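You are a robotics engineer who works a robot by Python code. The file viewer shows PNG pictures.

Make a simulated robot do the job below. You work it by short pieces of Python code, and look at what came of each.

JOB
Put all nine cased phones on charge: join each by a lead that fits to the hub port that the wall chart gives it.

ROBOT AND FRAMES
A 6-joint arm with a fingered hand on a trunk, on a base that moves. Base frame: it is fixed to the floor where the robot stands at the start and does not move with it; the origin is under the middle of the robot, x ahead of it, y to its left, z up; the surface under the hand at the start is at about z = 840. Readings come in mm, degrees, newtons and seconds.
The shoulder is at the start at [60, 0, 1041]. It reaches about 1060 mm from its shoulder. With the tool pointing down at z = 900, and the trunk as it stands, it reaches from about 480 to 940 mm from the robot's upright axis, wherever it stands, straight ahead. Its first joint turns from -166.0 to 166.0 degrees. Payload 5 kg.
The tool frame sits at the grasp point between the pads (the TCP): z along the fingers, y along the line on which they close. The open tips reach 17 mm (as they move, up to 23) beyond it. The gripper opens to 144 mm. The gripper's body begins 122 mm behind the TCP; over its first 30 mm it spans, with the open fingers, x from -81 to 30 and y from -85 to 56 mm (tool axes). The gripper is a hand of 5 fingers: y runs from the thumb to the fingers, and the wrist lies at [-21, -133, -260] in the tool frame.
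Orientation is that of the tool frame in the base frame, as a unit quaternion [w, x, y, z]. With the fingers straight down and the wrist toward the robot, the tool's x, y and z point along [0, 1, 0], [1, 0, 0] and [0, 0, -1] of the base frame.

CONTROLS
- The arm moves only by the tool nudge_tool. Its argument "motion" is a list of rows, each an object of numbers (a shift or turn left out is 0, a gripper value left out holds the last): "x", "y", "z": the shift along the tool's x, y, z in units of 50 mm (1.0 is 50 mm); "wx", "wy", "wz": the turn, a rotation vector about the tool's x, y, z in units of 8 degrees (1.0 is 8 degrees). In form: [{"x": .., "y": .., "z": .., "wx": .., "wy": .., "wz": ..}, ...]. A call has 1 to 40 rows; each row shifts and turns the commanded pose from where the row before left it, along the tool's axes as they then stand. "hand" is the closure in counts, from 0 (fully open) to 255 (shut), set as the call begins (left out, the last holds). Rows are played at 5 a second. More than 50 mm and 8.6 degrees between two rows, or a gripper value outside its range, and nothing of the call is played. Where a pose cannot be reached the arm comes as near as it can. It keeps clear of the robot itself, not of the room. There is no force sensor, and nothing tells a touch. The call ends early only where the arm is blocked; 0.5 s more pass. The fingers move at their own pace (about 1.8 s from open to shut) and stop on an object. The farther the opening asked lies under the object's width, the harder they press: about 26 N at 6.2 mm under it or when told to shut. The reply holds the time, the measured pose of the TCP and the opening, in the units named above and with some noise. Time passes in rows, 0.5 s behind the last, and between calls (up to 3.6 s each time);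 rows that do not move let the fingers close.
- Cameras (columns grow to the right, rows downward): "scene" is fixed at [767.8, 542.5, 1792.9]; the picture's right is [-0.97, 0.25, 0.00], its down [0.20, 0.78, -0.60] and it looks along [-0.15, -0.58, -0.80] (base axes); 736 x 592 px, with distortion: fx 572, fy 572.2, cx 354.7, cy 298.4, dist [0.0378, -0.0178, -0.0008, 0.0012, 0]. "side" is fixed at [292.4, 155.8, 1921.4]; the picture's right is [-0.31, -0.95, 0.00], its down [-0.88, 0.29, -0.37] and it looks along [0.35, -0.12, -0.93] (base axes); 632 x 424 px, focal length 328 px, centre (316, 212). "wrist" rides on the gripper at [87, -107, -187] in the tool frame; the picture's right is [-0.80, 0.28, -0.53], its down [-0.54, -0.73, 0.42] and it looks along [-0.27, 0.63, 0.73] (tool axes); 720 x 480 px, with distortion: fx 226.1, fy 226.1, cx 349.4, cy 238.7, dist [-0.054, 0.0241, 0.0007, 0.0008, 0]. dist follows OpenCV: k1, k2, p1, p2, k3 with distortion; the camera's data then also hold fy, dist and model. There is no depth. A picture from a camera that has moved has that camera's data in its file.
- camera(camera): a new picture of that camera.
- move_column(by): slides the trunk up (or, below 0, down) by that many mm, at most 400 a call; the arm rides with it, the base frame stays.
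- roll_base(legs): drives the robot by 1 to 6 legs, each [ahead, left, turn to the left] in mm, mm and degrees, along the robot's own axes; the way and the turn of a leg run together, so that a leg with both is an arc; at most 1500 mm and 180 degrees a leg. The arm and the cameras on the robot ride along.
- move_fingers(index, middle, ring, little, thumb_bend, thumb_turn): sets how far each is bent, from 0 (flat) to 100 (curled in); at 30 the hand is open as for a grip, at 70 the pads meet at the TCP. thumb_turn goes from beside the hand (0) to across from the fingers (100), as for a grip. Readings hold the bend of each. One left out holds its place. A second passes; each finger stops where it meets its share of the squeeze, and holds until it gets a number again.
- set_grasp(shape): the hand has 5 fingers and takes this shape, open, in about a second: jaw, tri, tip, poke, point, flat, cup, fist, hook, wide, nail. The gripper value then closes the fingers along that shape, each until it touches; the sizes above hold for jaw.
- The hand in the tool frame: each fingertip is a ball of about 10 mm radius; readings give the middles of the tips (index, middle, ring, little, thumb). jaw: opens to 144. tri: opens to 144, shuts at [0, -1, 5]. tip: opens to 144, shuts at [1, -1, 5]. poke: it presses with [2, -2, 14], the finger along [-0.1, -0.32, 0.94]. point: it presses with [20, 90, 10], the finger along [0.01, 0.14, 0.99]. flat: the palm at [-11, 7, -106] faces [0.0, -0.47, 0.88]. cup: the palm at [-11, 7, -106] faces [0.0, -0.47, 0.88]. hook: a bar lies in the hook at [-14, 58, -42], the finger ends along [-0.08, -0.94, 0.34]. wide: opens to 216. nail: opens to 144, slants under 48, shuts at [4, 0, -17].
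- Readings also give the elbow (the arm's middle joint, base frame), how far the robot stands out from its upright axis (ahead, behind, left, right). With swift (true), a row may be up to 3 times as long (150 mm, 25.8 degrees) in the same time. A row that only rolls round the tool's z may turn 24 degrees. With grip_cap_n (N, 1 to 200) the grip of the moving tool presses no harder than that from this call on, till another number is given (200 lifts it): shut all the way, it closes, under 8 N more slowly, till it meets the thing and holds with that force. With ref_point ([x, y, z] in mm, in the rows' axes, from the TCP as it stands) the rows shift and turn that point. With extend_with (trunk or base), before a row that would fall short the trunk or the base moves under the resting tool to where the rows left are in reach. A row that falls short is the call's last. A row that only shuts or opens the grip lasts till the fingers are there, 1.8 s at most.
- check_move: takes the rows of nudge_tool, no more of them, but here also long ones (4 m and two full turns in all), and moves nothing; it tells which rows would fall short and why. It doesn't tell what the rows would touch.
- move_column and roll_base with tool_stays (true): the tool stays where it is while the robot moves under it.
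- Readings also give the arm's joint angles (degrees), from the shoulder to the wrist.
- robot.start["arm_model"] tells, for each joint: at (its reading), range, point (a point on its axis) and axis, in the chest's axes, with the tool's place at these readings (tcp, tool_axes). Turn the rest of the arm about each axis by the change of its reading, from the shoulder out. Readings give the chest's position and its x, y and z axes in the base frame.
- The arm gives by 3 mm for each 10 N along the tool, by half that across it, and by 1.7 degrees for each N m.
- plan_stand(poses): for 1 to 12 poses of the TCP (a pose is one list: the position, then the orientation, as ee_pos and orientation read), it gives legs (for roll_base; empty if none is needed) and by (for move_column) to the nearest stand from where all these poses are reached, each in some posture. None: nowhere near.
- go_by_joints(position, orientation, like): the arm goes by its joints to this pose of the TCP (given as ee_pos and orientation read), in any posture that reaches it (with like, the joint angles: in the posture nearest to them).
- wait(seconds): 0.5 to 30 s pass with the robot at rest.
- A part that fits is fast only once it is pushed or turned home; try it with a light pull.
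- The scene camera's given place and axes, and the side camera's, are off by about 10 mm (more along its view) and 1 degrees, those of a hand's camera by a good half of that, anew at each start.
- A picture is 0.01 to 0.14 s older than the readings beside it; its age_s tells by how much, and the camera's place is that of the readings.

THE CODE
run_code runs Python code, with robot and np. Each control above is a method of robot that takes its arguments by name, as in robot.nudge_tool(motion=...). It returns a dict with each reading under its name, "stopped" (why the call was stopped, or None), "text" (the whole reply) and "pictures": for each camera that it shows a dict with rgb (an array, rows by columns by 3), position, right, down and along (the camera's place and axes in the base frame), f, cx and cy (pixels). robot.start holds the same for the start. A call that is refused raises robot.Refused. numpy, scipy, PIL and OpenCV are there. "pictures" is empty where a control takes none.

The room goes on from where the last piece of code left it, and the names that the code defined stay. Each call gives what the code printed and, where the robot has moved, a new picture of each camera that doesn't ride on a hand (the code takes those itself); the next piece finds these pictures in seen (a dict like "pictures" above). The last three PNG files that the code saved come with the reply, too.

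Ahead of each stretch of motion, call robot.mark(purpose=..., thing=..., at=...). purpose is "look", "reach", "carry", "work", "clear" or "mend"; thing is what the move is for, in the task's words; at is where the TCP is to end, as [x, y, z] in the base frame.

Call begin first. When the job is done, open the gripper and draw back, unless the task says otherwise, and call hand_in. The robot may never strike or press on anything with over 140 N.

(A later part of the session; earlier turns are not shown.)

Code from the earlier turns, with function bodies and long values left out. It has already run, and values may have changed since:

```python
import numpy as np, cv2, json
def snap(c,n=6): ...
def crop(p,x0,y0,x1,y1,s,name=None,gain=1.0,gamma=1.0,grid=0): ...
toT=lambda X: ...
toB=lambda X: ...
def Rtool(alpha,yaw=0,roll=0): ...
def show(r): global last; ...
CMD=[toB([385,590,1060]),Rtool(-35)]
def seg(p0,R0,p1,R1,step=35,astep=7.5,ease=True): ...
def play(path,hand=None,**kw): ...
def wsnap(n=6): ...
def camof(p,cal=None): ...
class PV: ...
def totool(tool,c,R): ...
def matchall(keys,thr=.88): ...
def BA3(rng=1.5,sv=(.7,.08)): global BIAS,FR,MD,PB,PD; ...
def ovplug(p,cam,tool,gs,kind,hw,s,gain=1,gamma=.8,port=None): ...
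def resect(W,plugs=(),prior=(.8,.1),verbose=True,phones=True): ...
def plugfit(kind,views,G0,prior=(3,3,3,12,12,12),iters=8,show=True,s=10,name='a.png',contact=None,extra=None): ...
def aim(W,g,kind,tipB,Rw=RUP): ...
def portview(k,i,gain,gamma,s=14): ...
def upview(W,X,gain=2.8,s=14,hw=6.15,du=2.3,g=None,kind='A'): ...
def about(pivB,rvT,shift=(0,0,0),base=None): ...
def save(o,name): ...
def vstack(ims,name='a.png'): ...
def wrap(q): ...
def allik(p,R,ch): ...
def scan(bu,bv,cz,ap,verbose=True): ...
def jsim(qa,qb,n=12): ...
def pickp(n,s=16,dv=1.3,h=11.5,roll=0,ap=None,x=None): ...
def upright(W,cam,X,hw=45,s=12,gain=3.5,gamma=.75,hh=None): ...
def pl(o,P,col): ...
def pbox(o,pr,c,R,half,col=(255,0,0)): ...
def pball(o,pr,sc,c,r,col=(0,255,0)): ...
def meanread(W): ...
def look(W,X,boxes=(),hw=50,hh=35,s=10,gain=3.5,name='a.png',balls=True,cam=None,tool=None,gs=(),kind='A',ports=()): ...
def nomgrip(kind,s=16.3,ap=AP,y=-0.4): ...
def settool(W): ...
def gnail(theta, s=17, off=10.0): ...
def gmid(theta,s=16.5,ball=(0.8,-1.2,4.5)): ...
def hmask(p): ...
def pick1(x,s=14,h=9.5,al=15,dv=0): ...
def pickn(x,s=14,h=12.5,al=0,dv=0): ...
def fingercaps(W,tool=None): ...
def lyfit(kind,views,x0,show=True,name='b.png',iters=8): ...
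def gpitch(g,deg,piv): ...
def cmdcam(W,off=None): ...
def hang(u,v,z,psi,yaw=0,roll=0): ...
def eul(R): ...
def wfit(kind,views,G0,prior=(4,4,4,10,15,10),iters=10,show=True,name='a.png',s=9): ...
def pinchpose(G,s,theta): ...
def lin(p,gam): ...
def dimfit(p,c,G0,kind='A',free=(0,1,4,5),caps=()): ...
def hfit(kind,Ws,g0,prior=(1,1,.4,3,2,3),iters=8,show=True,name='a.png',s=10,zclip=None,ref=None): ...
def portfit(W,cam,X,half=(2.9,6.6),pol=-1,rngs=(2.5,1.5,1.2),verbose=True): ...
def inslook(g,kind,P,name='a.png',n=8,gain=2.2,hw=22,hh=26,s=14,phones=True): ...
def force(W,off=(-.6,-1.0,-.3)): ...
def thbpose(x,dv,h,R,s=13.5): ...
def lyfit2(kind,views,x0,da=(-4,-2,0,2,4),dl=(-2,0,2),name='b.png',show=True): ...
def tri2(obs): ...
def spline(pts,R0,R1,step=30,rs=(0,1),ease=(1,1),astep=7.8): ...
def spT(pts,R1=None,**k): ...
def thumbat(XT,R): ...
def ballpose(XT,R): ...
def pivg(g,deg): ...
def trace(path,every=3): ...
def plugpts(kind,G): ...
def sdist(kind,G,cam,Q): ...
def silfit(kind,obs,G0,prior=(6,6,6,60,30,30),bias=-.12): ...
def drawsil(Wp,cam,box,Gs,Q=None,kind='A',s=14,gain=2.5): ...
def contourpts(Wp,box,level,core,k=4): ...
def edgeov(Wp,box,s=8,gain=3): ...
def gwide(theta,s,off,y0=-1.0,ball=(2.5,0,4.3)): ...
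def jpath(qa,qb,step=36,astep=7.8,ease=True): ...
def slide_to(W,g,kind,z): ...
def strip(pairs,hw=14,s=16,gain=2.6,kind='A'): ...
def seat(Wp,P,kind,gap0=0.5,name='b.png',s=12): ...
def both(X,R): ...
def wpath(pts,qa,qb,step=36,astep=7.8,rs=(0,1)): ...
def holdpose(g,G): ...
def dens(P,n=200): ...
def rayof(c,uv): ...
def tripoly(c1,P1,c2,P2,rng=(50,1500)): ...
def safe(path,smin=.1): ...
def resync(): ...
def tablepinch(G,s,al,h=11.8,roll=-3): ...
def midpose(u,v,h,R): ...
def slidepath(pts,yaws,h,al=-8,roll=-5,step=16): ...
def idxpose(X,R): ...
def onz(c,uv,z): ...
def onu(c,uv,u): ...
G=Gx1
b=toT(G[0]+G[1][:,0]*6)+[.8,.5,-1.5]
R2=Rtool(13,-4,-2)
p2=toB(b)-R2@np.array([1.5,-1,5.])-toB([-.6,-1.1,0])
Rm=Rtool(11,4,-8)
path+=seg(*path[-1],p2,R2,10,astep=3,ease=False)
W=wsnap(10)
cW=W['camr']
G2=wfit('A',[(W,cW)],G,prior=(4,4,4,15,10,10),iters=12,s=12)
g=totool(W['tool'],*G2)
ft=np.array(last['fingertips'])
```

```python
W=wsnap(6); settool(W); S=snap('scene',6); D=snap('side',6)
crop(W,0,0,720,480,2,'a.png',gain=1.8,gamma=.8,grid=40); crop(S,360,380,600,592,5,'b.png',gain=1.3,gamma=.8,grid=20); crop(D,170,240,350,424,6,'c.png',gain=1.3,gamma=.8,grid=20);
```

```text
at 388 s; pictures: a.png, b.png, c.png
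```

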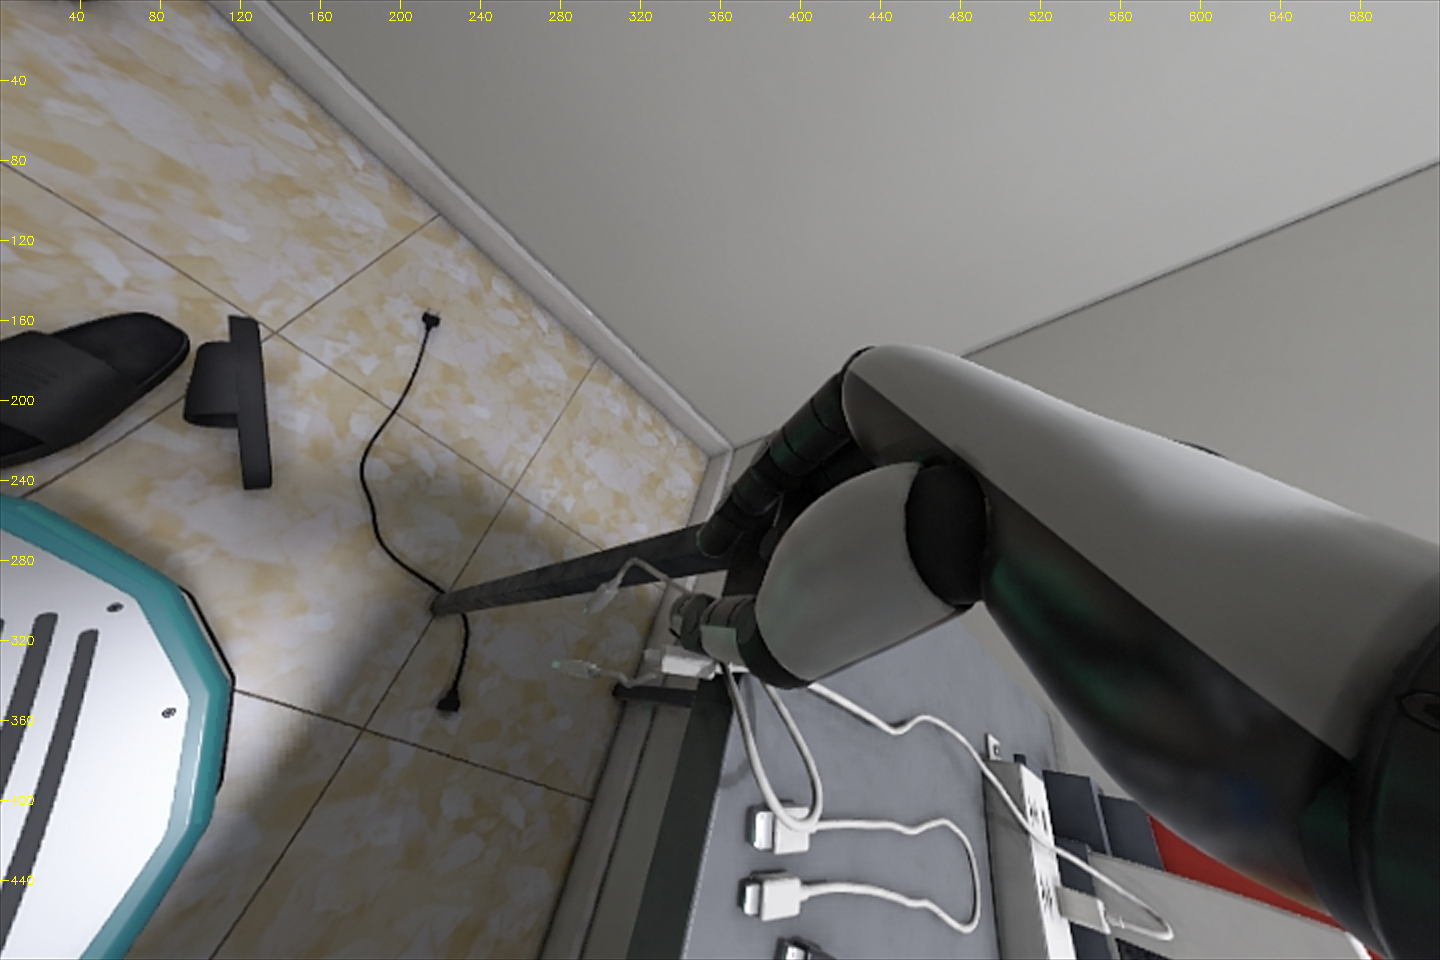

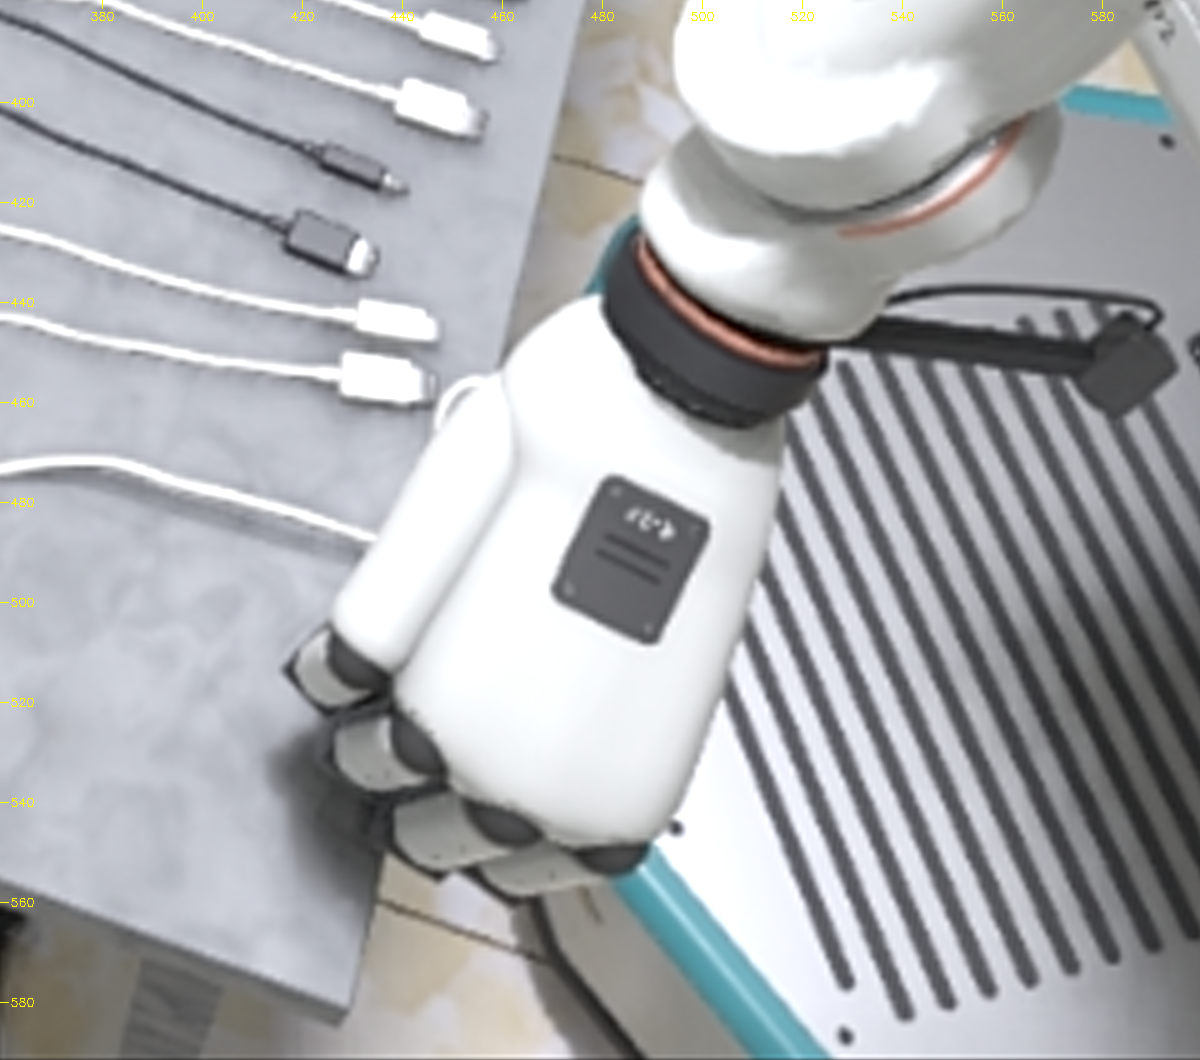

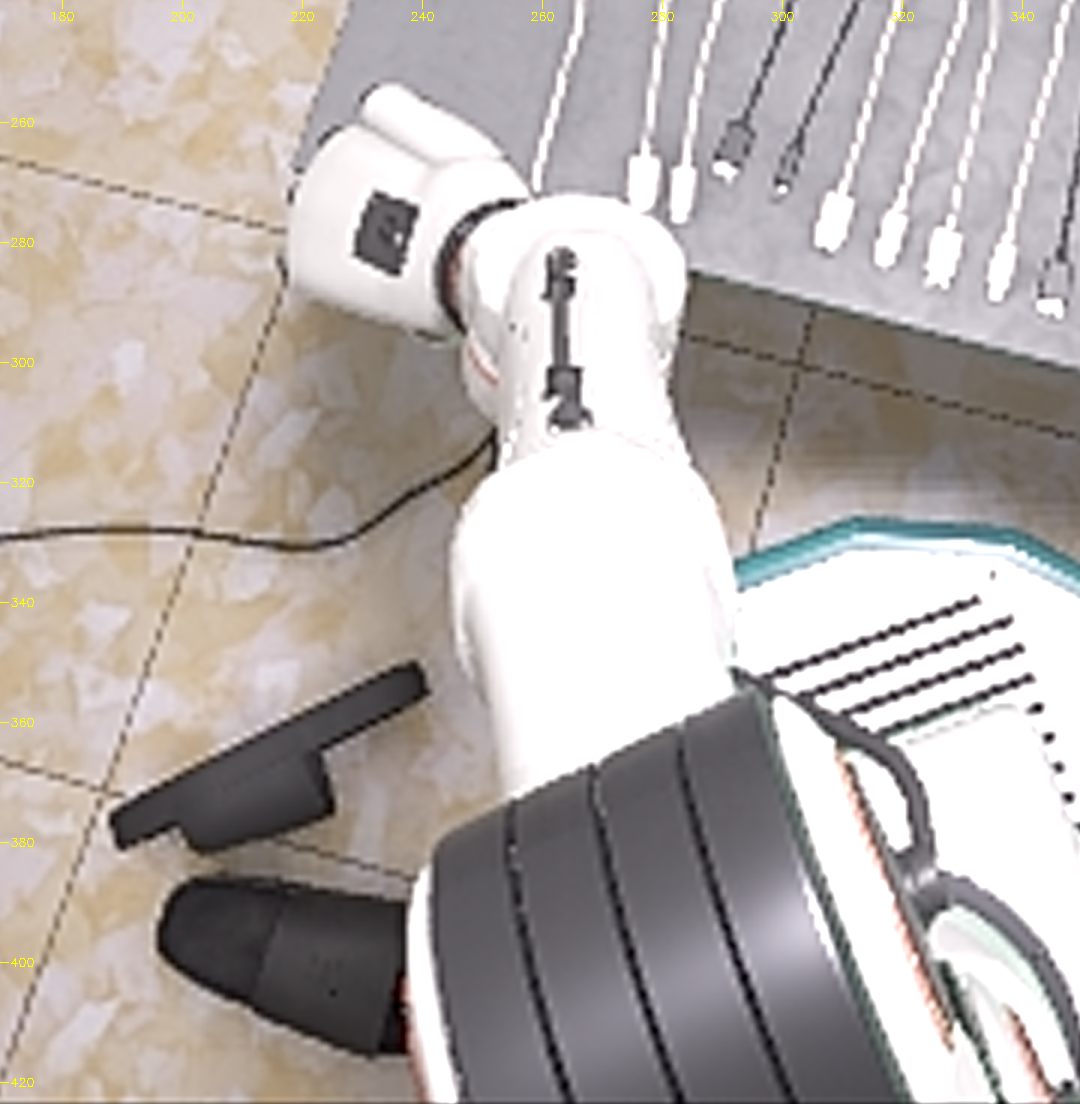

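```python
W=wsnap(16); settool(W); cW=W['camr']; S=snap('scene',10); cS=camof(S)
o=crop(W,265,255,435,435,8,gain=2.6,gamma=.8,grid=10)
def dl(o,c,P,x0,y0,s,col):
    uv=(c.proj(toB(np.array(P,float)))-[x0,y0]+.5)*s-.5; cv2.polylines(o,[uv.round().astype(np.int32)],False,col,1,cv2.LINE_AA)
dl(o,cW,[(309,v,841) for v in range(440,600,10)],265,255,8,(255,0,0))
for v in range(460,560,10): dl(o,cW,[(309,v,841),(309,v,836)],265,255,8,(255,0,0) if v!=500 else (0,255,0))
save(o,'a.png'); print(toT(cW.pos)); pt,R=W['tool']; ft=np.array(last['fingertips']); print([toT(pt+R@f).round(1) for f in ft])
crop(S,425,440,475,500,16,'b.png',gain=1,gamma=1.6,grid=10);
```

```text
[152.012 456.422 983.416]
[array([291.8, 574.9, 811.9]), array([286.6, 550.7, 888.1]), array([306.1, 545.6, 904.2]), array([319.8, 542. , 917.7]), array([289.5, 529.2, 816. ])]
at 388 s; pictures: a.png, b.png
```

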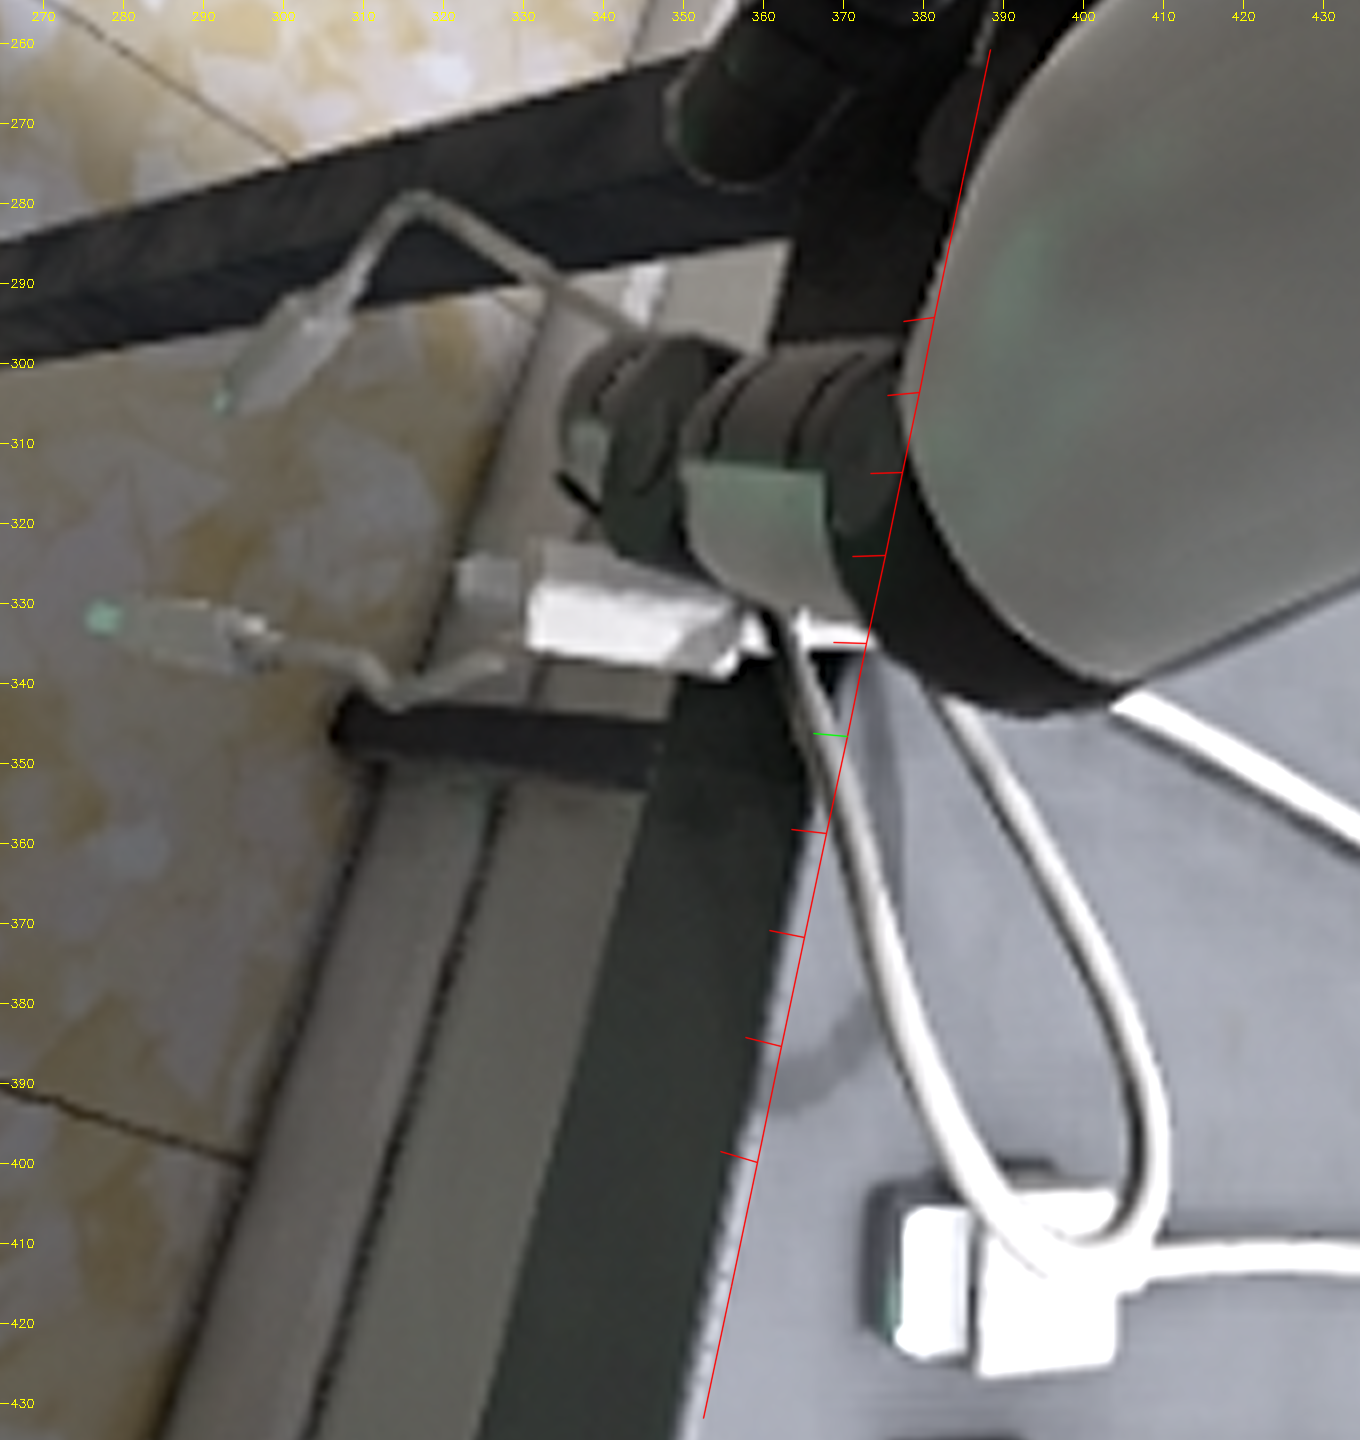

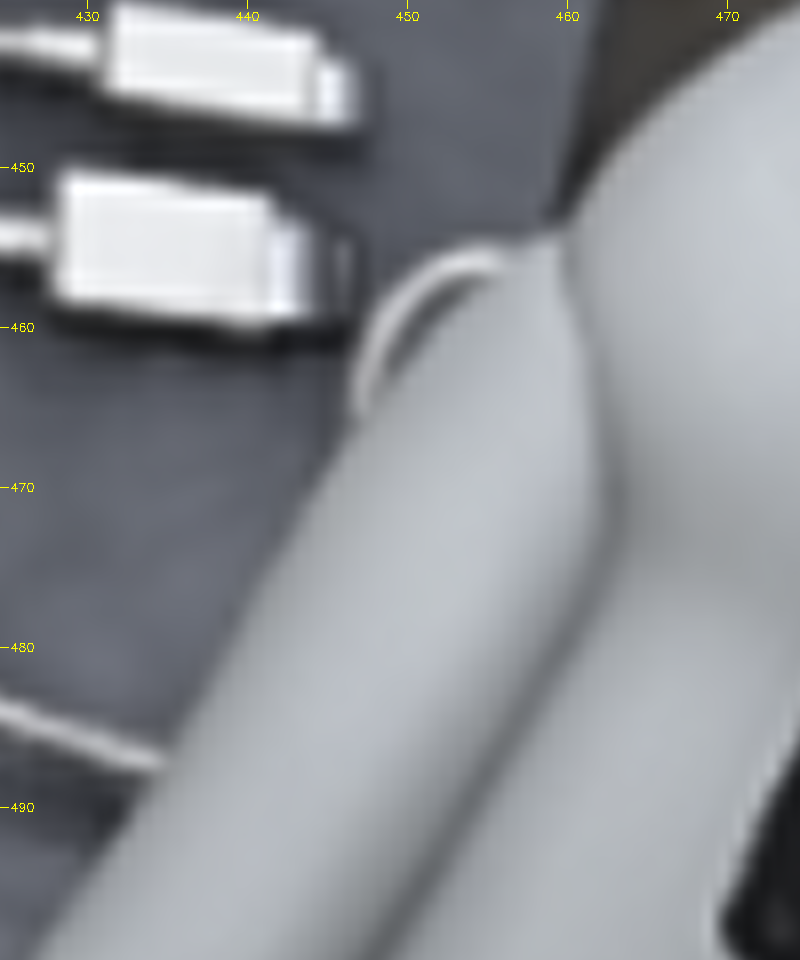

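```python
wl=[(361,332),(368,355),(376,380),(386,401),(393,410),(400,412),(406,408),(409,398),(405,382),(395,362),(383,343)]
sl=[(456,455.8),(452,456.5),(449,459.5),(447.2,463),(447,465)]
print(tripoly(cS,sl,cW,wl,(800,1200)).round(1))
def onv(c,uv,v): d=toT(rayof(c,uv)); p=toT(c.pos); return p+d*(v-p[1])/d[1]
for nm,uv in [('A over C2',(361,332)),('C at thumb',(383,343))]:
    print(nm,[onz(cW,uv,z).round(1) for z in (842,846,850,856)])
for nm,uv in [('Astrand',(336.5,321)),('Astrand2',(328,337)),('A kink',(314,341)),('A rear',(296,335)),('A tip',(277,332)),('Cstrand',(345,296)),('C kink',(317,280)),('C rear',(305,294)),('C tip',(292,305))]:
    print(nm,[onu(cW,uv,u).round(0) for u in (290,300,310,320)])
GC2=wfit('C',[(W,cW)],hang(283,511,830,30,0,0),prior=(4,4,4,15,10,10),iters=12,s=12)
```

```text
[[314.3 460.2 874.7   0.2]
 [320.  460.4 867.3   0.1]
 [323.9 470.1 874.3   0.2]
 [325.3 475.7 871.3   0.3]
 [323.9 469.9 849.4   0.1]]
A over C2 [array([292.8, 506.6, 842. ]), array([288.8, 505.1, 846. ]), array([284.8, 503.7, 850. ]), array([278.8, 501.6, 856. ])]
C at thumb [array([323.5, 508. , 842. ]), array([318.6, 506.5, 846. ]), array([313.8, 505.1, 850. ]), array([306.5, 502.9, 856. ])]
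Astrand [array([290., 515., 809.]), array([300., 520., 797.]), array([310., 524., 784.]), array([320., 528., 771.])]
Astrand2 [array([290., 500., 804.]), array([300., 503., 791.]), array([310., 506., 778.]), array([320., 509., 765.])]
A kink [array([290., 495., 784.]), array([300., 498., 770.]), array([310., 501., 756.]), array([320., 504., 741.])]
A rear [array([290., 500., 747.]), array([300., 503., 730.]), array([310., 506., 713.]), array([320., 509., 696.])]
A tip [array([290., 502., 701.]), array([300., 505., 680.]), array([310., 508., 660.]), array([320., 512., 639.])]
Cstrand [array([290., 542., 811.]), array([300., 548., 798.]), array([310., 554., 785.]), array([320., 560., 773.])]
C kink [array([290., 570., 746.]), array([300., 578., 729.]), array([310., 586., 712.]), array([320., 595., 694.])]
C rear [array([290., 552., 731.]), array([300., 559., 712.]), array([310., 566., 694.]), array([320., 572., 676.])]
C tip [array([290., 538., 709.]), array([300., 544., 689.]), array([310., 550., 669.]), array([320., 556., 649.])]
wfit C c [282.771 510.641 830.903] psi,yaw,roll [28.387 13.141 -3.023] cost 2.88 sd [0.12  0.11  0.429 0.587 1.481 0.301]
at 388 s; pictures: a.png
```

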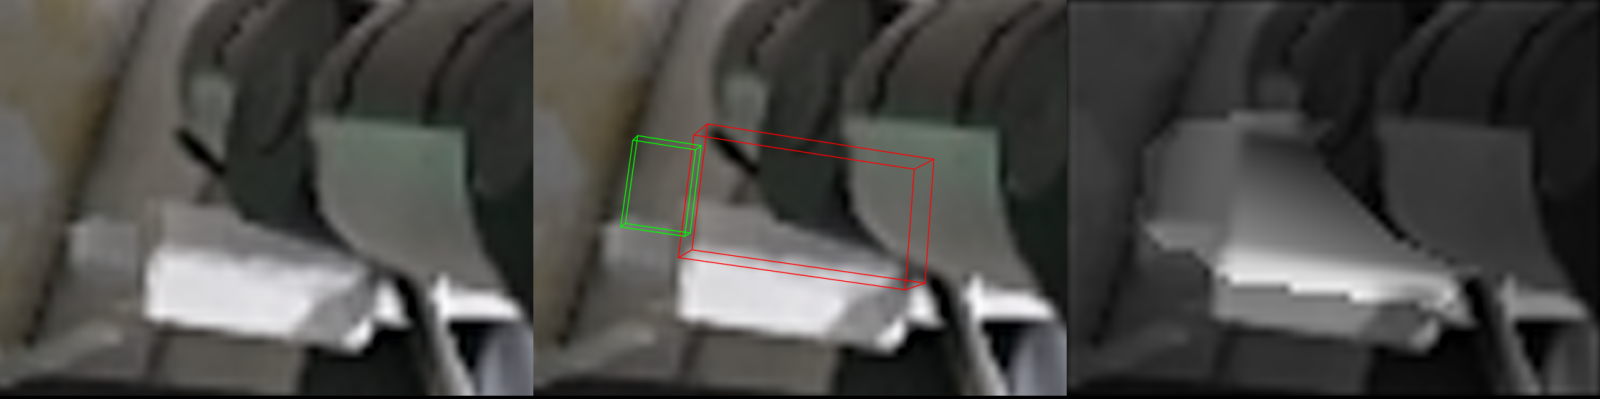

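```python
robot.mark(purpose='mend',thing="lead 1, caught at the table edge",at=toB([311,477,868]).tolist())
Wp=W; Sp=S
play(safe(seg(CMD[0],CMD[1],CMD[0]+toB([-4,4.5,1]),CMD[1],3,ease=False)))
W=wsnap(6); settool(W); cW=W['camr']; S=snap('scene',6)
X=toB([305,495,850]); a,_,_=upright(Wp,Wp['camr'],X,hw=55,hh=60,s=6,gain=2.2); b_,_,_=upright(W,cW,X,hw=55,hh=60,s=6,gain=2.2); save(np.hstack([a,b_]),'a.png')
save(np.hstack([crop(Sp,425,440,475,500,10,gain=1,gamma=1.6,grid=10),crop(S,425,440,475,500,10,gain=1,gamma=1.6,grid=10)]),'b.png')
```

```text
rows 3 jstep 1 smin 0.13 [ -6.  14. 141. -60. -23.  23.] [ -5.  14. 141. -60. -22.  23.] cam z 985
t 388.8 T [286.844 559.533 819.4  ] alpha 13.0 y [ 0.067  0.997 -0.038] w 23.4 stop None q [-6.1, 14.0, 0.0, 141.1, -59.7, -22.2, 23.0] chest [48.8, 202.6, 1104.4]
   n 3 cmd [286.934 559.791 819.636] meas-cmd [-0.09  -0.258 -0.236] rot [-0.179 -0.175  0.14 ] tips [1.4, 22.0, 6.6] [0.0, -23.9, 4.4]
at 390 s; pictures: scene, side, a.png, b.png
```

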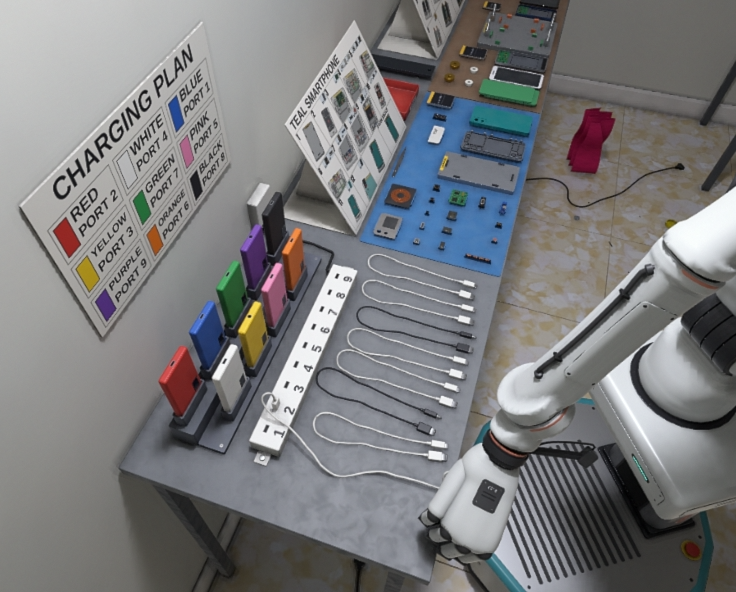

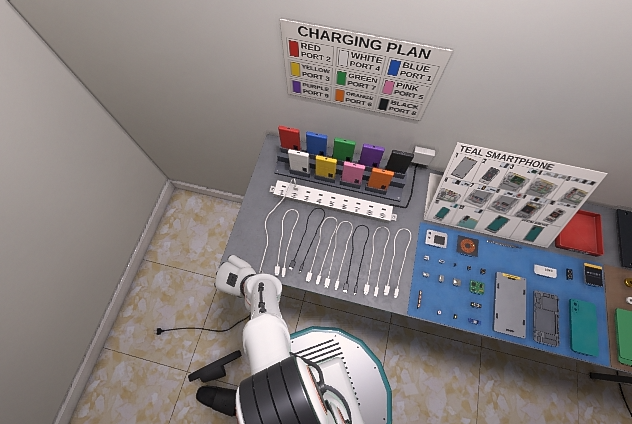

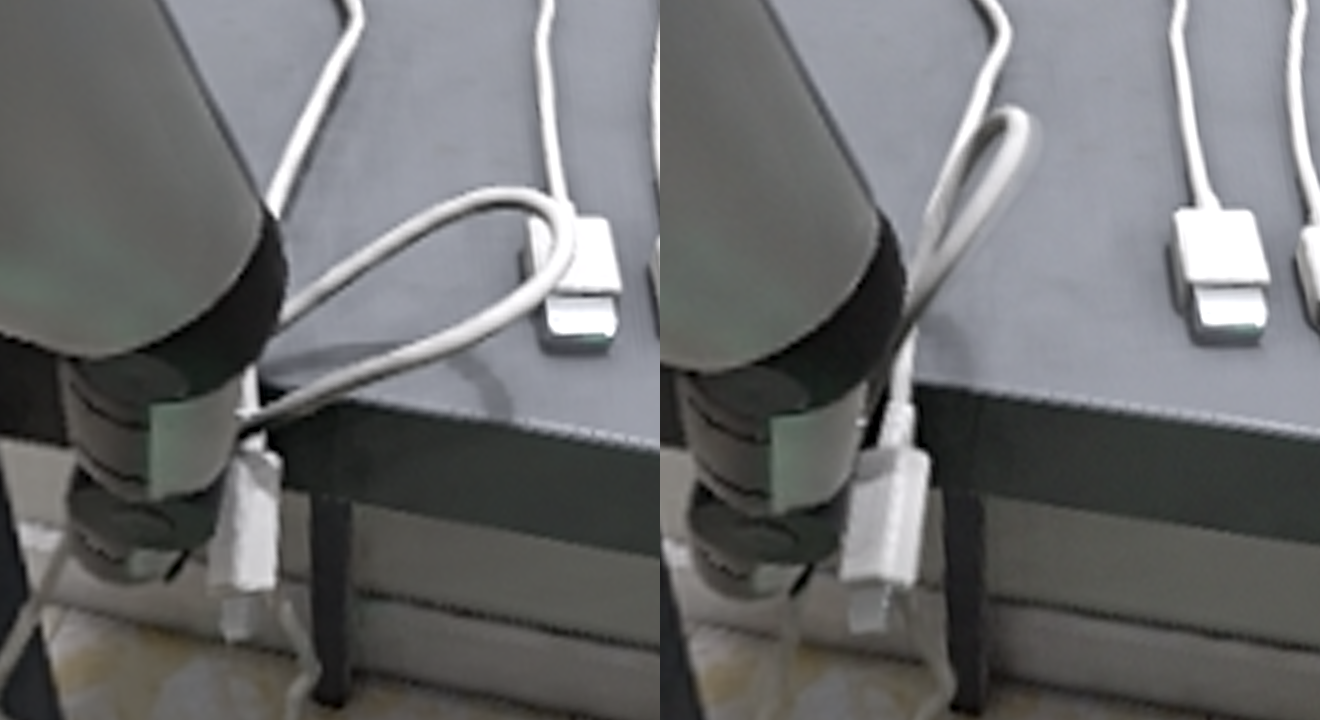

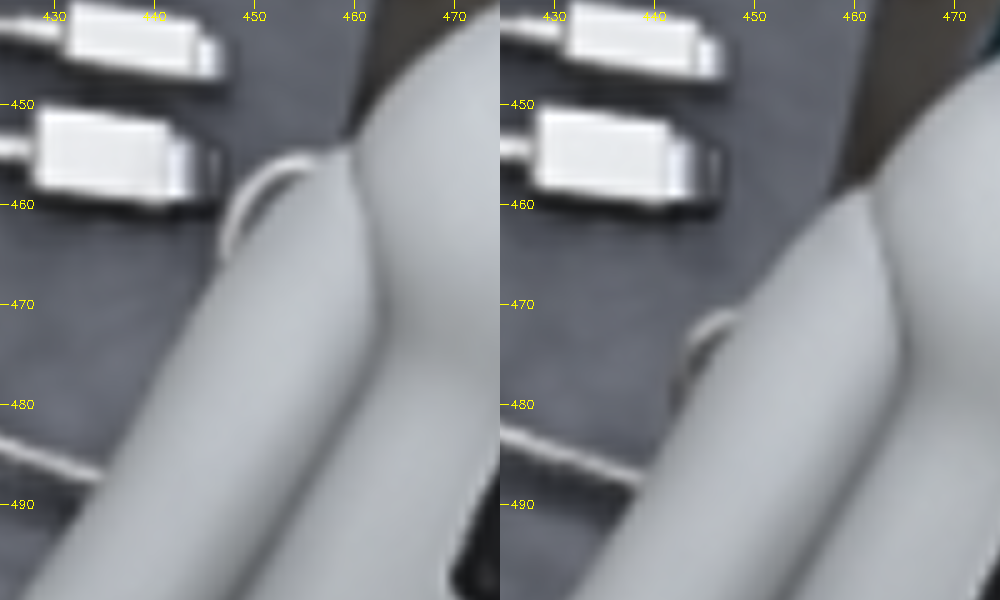

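```python
W=wsnap(10); settool(W); cW=W['camr']; S=snap('scene',8); cS=camof(S)
o=crop(W,255,265,435,405,8,gain=2.6,gamma=.8,grid=10)
dl(o,cW,[(309,v,841) for v in range(440,600,10)],255,265,8,(255,0,0))
for v in range(460,560,10): dl(o,cW,[(309,v,841),(309,v,836)],255,265,8,(255,0,0) if v!=500 else (0,255,0))
save(o,'a.png'); print(toT(cW.pos)); pt,R=W['tool']; ft=np.array(last['fingertips']); print([toT(pt+R@f).round(1) for f in ft], last['bend'])
crop(S,425,450,475,500,16,'b.png',gain=1,gamma=1.6,grid=10);
```

```text
[148.851 462.234 983.315]
[array([288.6, 580.8, 811.8]), array([283.4, 556.5, 888. ]), array([302.9, 551.5, 904.2]), array([316.6, 547.8, 917.6]), array([286.4, 535.1, 815.9])] [63.0, 93.0, 95.0, 96.0, 63.0, 100.0]
at 390 s; pictures: a.png, b.png
```

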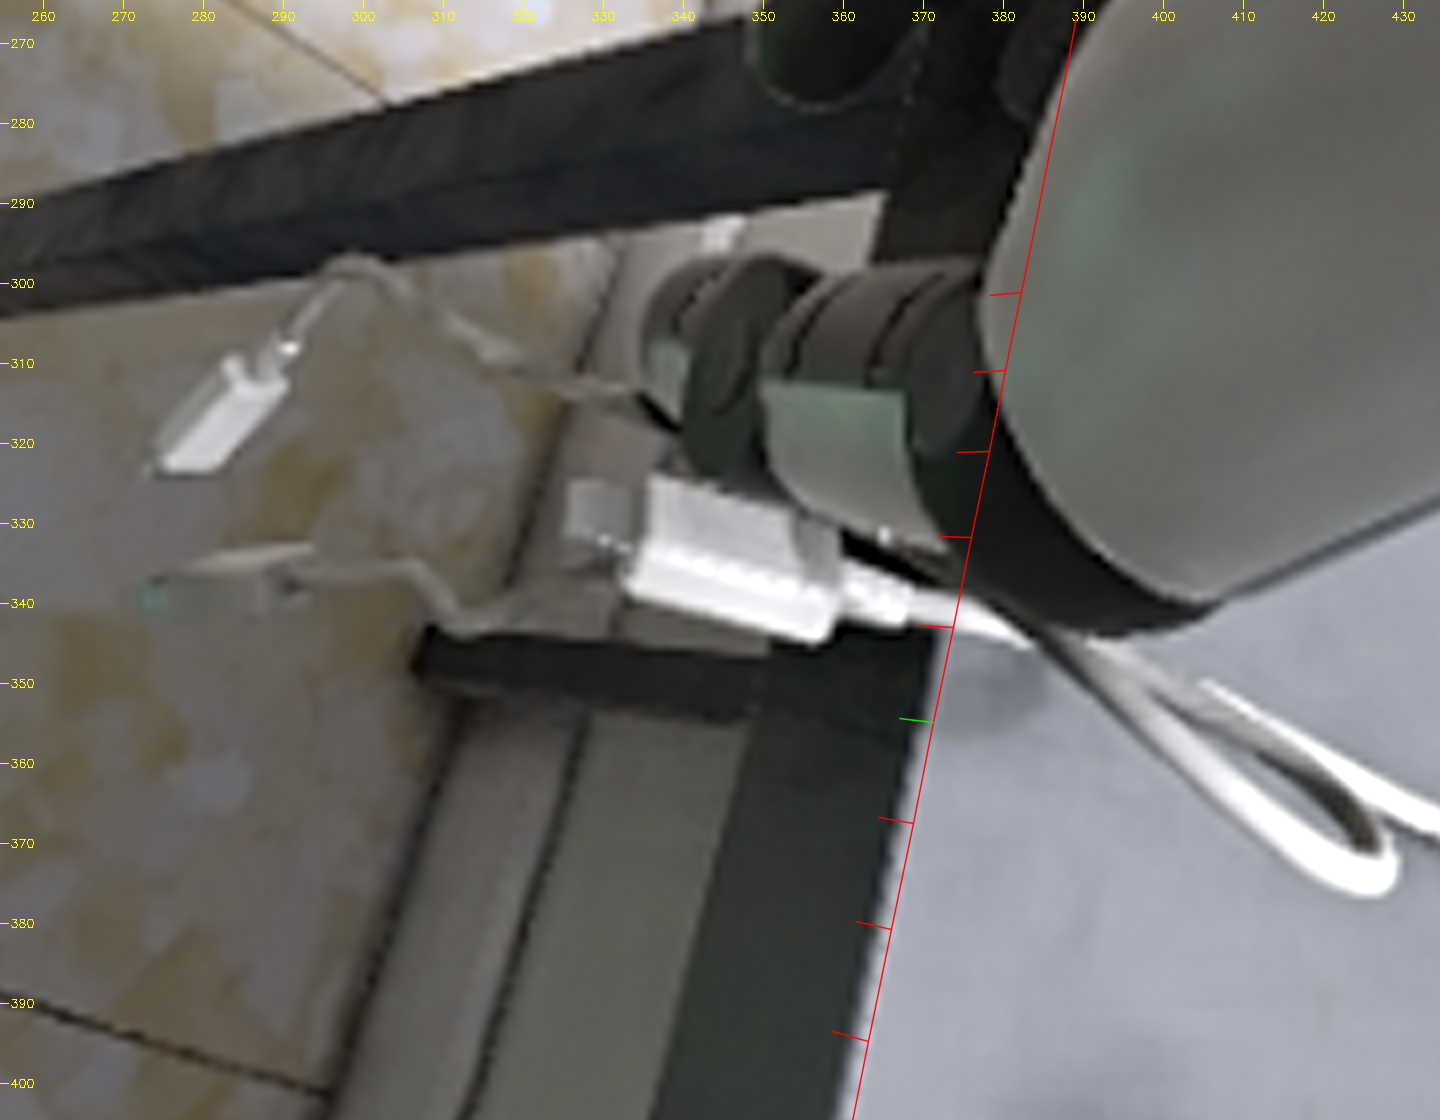

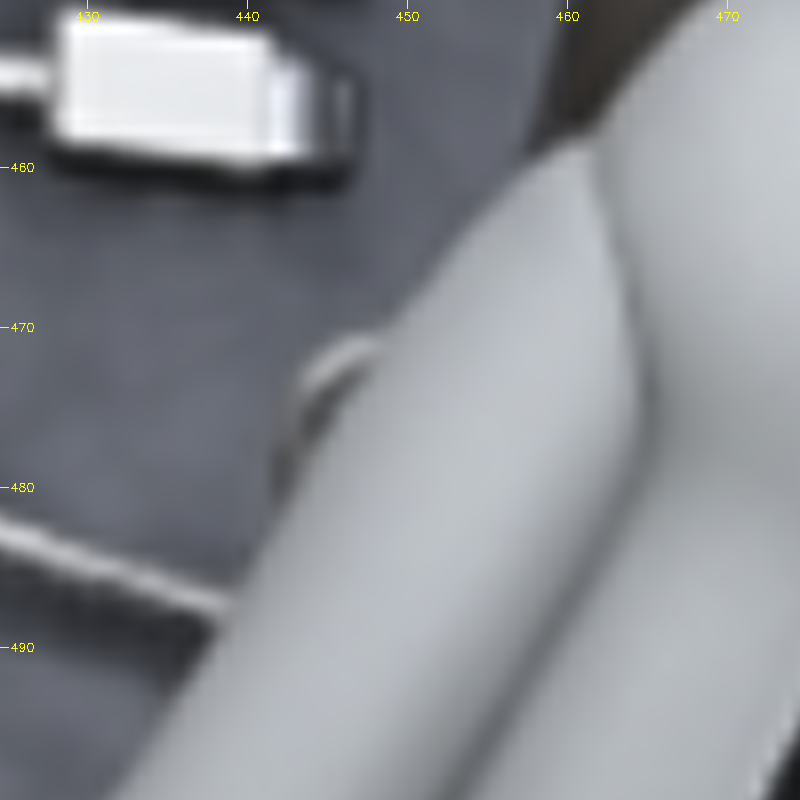

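```python
wl=[(361,331.5),(375,339),(390,350),(405,364),(418,373),(425,375),(428,372),(424,364.5),(412,357),(398,349),(388,345)]
sl=[(447.5,471),(445.5,471.8),(443.5,474),(442.5,477),(442.3,480)]
print(tripoly(cS,sl,cW,wl,(800,1200)).round(1))
for uv in wl: print(uv,[onu(cW,uv,u).round(0) for u in (290,300,310,320,330)])
for nm,uv in [('A kink',(312,342)),('A rear',(291,337)),('A tip',(273,339)),('Cstrand',(334,314)),('C kink',(298,298)),('C rear',(287,311)),('C tip',(273,324))]:
    print(nm,[onu(cW,uv,u).round(0) for u in (290,300,310,320)])
for a,b_,r in fingercaps(W): print(toT(a).round(),toT(b_).round(),r)
```

```text
[[322.3 493.5 883.    0. ]
 [324.9 494.2 878.8   0.2]
 [326.9 496.3 872.5   0.1]
 [327.1 499.1 866.    0.2]
 [326.4 505.8 870.4   0.2]]
(361, 331.5) [array([290., 513., 841.]), array([300., 517., 831.]), array([310., 520., 821.]), array([320., 524., 811.]), array([330., 527., 801.])]
(375, 339) [array([290., 507., 858.]), array([300., 511., 850.]), array([310., 514., 841.]), array([320., 517., 832.]), array([330., 520., 823.])]
(390, 350) [array([290., 500., 874.]), array([300., 503., 867.]), array([310., 506., 859.]), array([320., 508., 851.]), array([330., 511., 844.])]
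(405, 364) [array([290., 492., 888.]), array([300., 494., 882.]), array([310., 496., 875.]), array([320., 499., 868.]), array([330., 501., 861.])]
(418, 373) [array([290., 488., 898.]), array([300., 490., 892.]), array([310., 492., 886.]), array([320., 494., 880.]), array([330., 495., 874.])]
(425, 375) [array([290., 488., 903.]), array([300., 489., 898.]), array([310., 491., 892.]), array([320., 493., 886.]), array([330., 495., 880.])]
(428, 372) [array([290., 489., 905.]), array([300., 491., 899.]), array([310., 493., 894.]), array([320., 495., 888.]), array([330., 497., 883.])]
(424, 364.5) [array([290., 493., 902.]), array([300., 496., 896.]), array([310., 498., 890.]), array([320., 500., 885.]), array([330., 502., 879.])]
(412, 357) [array([290., 497., 893.]), array([300., 499., 887.]), array([310., 502., 880.]), array([320., 504., 874.]), array([330., 507., 867.])]
(398, 349) [array([290., 501., 881.]), array([300., 504., 874.]), array([310., 507., 867.]), array([320., 510., 859.]), array([330., 512., 852.])]
(388, 345) [array([290., 504., 872.]), array([300., 506., 864.]), array([310., 509., 856.]), array([320., 512., 848.]), array([330., 515., 840.])]
A kink [array([290., 501., 777.]), array([300., 504., 762.]), array([310., 506., 748.]), array([320., 509., 733.])]
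A rear [array([290., 504., 733.]), array([300., 507., 715.]), array([310., 510., 698.]), array([320., 513., 680.])]
A tip [array([290., 500., 692.]), array([300., 502., 671.]), array([310., 505., 650.]), array([320., 508., 630.])]
Cstrand [array([290., 530., 798.]), array([300., 535., 785.]), array([310., 540., 772.]), array([320., 544., 759.])]
C kink [array([290., 555., 711.]), array([300., 562., 692.]), array([310., 568., 672.]), array([320., 575., 653.])]
C rear [array([290., 537., 696.]), array([300., 543., 676.]), array([310., 548., 656.]), array([320., 553., 635.])]
C tip [array([290., 519., 673.]), array([300., 523., 651.]), array([310., 527., 629.]), array([320., 531., 607.])]
[289. 581. 813.] [282. 590. 834.] 8.6
[287. 535. 816.] [282. 529. 836.] 10.4
[282. 529. 836.] [273. 518. 870.] 12.3
at 390 s; pictures: none, as the robot has not moved
```

```python
Wp=W; Sp=S
play(safe(seg(CMD[0],CMD[1],CMD[0]+toB([-2.5,2,1.5]),CMD[1],2,ease=False)))
W=wsnap(6); settool(W); cW=W['camr']; S=snap('scene',6)
X=toB([305,510,800]); a,_,_=upright(Wp,Wp['camr'],X,hw=55,hh=110,s=5,gain=2.2); b_,_,_=upright(W,cW,X,hw=55,hh=110,s=5,gain=2.2); save(np.hstack([a,b_]),'a.png')
save(np.hstack([crop(Sp,425,440,475,500,10,gain=1,gamma=1.6,grid=10),crop(S,425,440,475,500,10,gain=1,gamma=1.6,grid=10)]),'b.png')
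```

```text
rows 2 jstep 0 smin 0.13 [ -7.  14. 141. -60. -22.  23.] [ -6.  14. 141. -60. -22.  23.] cam z 987
t 390.6 T [284.597 561.534 821.   ] alpha 13.0 y [ 0.069  0.997 -0.034] w 23.4 stop None q [-6.5, 13.6, 0.0, 141.1, -59.9, -21.8, 23.6] chest [48.7, 202.6, 1104.4]
   n 2 cmd [284.434 561.791 821.136] meas-cmd [ 0.164 -0.257 -0.136] rot [ 0.055 -0.116  0.055] tips [1.4, 22.0, 6.6] [0.0, -23.9, 4.4]
at 392 s; pictures: scene, side, a.png, b.png
```

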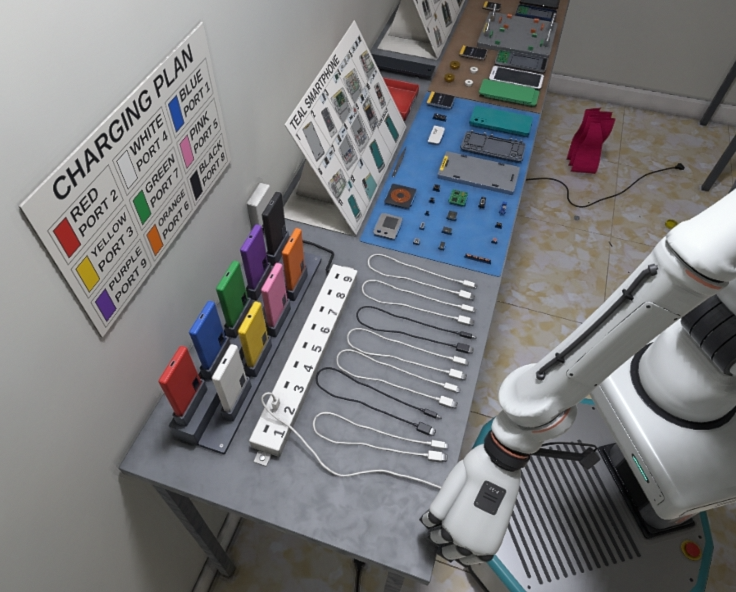

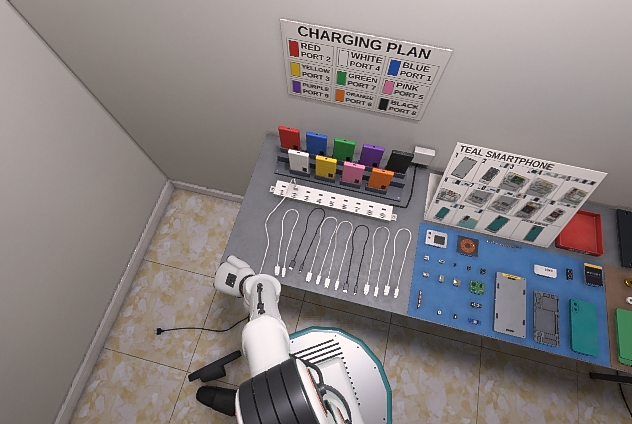

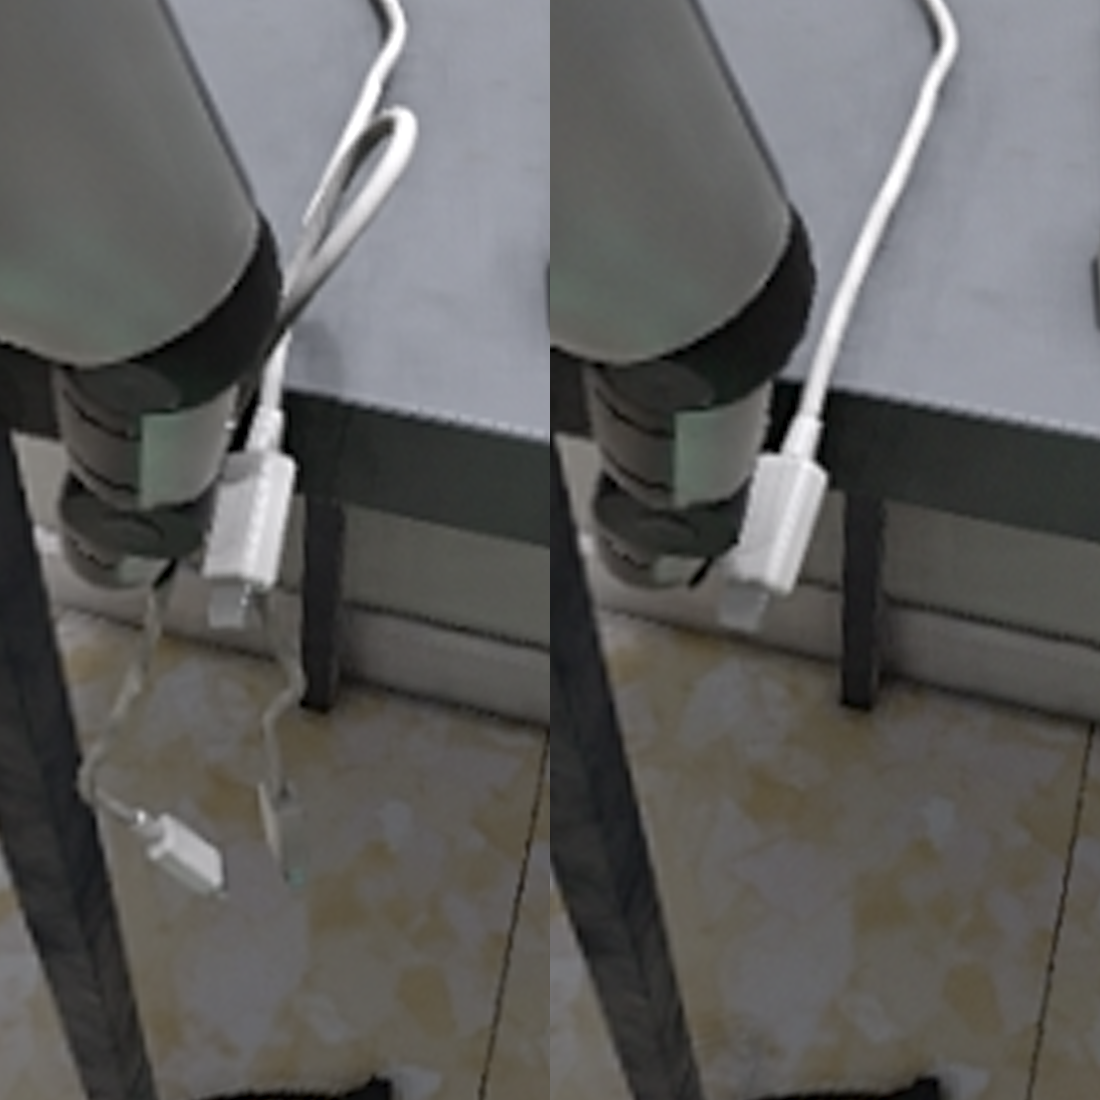

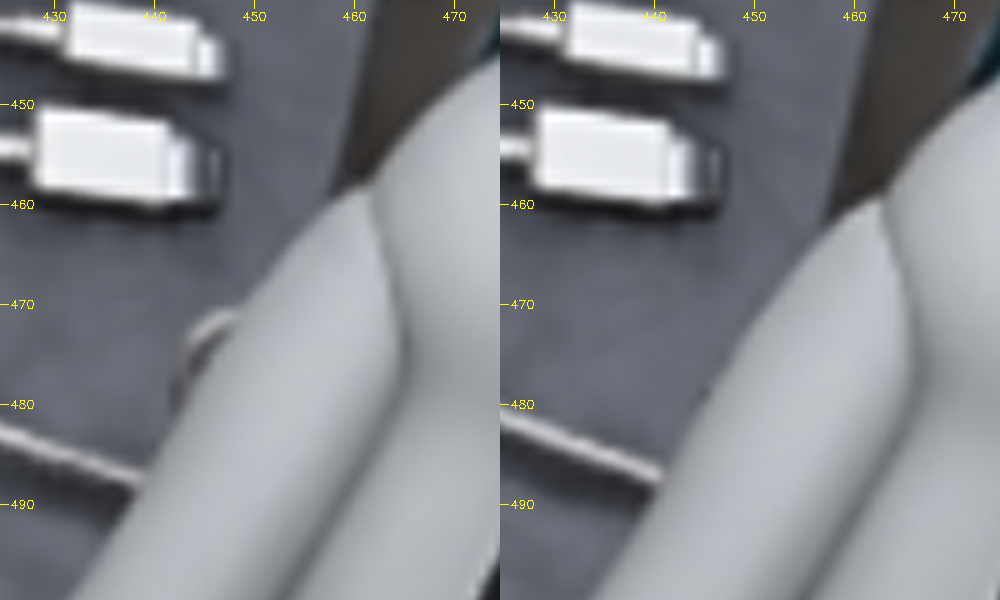

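```python
W=wsnap(10); settool(W); cW=W['camr']; S=snap('scene',8); cS=camof(S); D=snap('side',8); cD=camof(D)
crop(W,60,180,380,480,4.5,'a.png',gain=2.4,gamma=.8,grid=20); crop(S,330,380,600,592,5,'b.png',gain=1.5,gamma=.8,grid=20); crop(D,150,240,350,424,6,'c.png',gain=1.3,gamma=.8,grid=20);
```

```text
at 392 s; pictures: a.png, b.png, c.png
```

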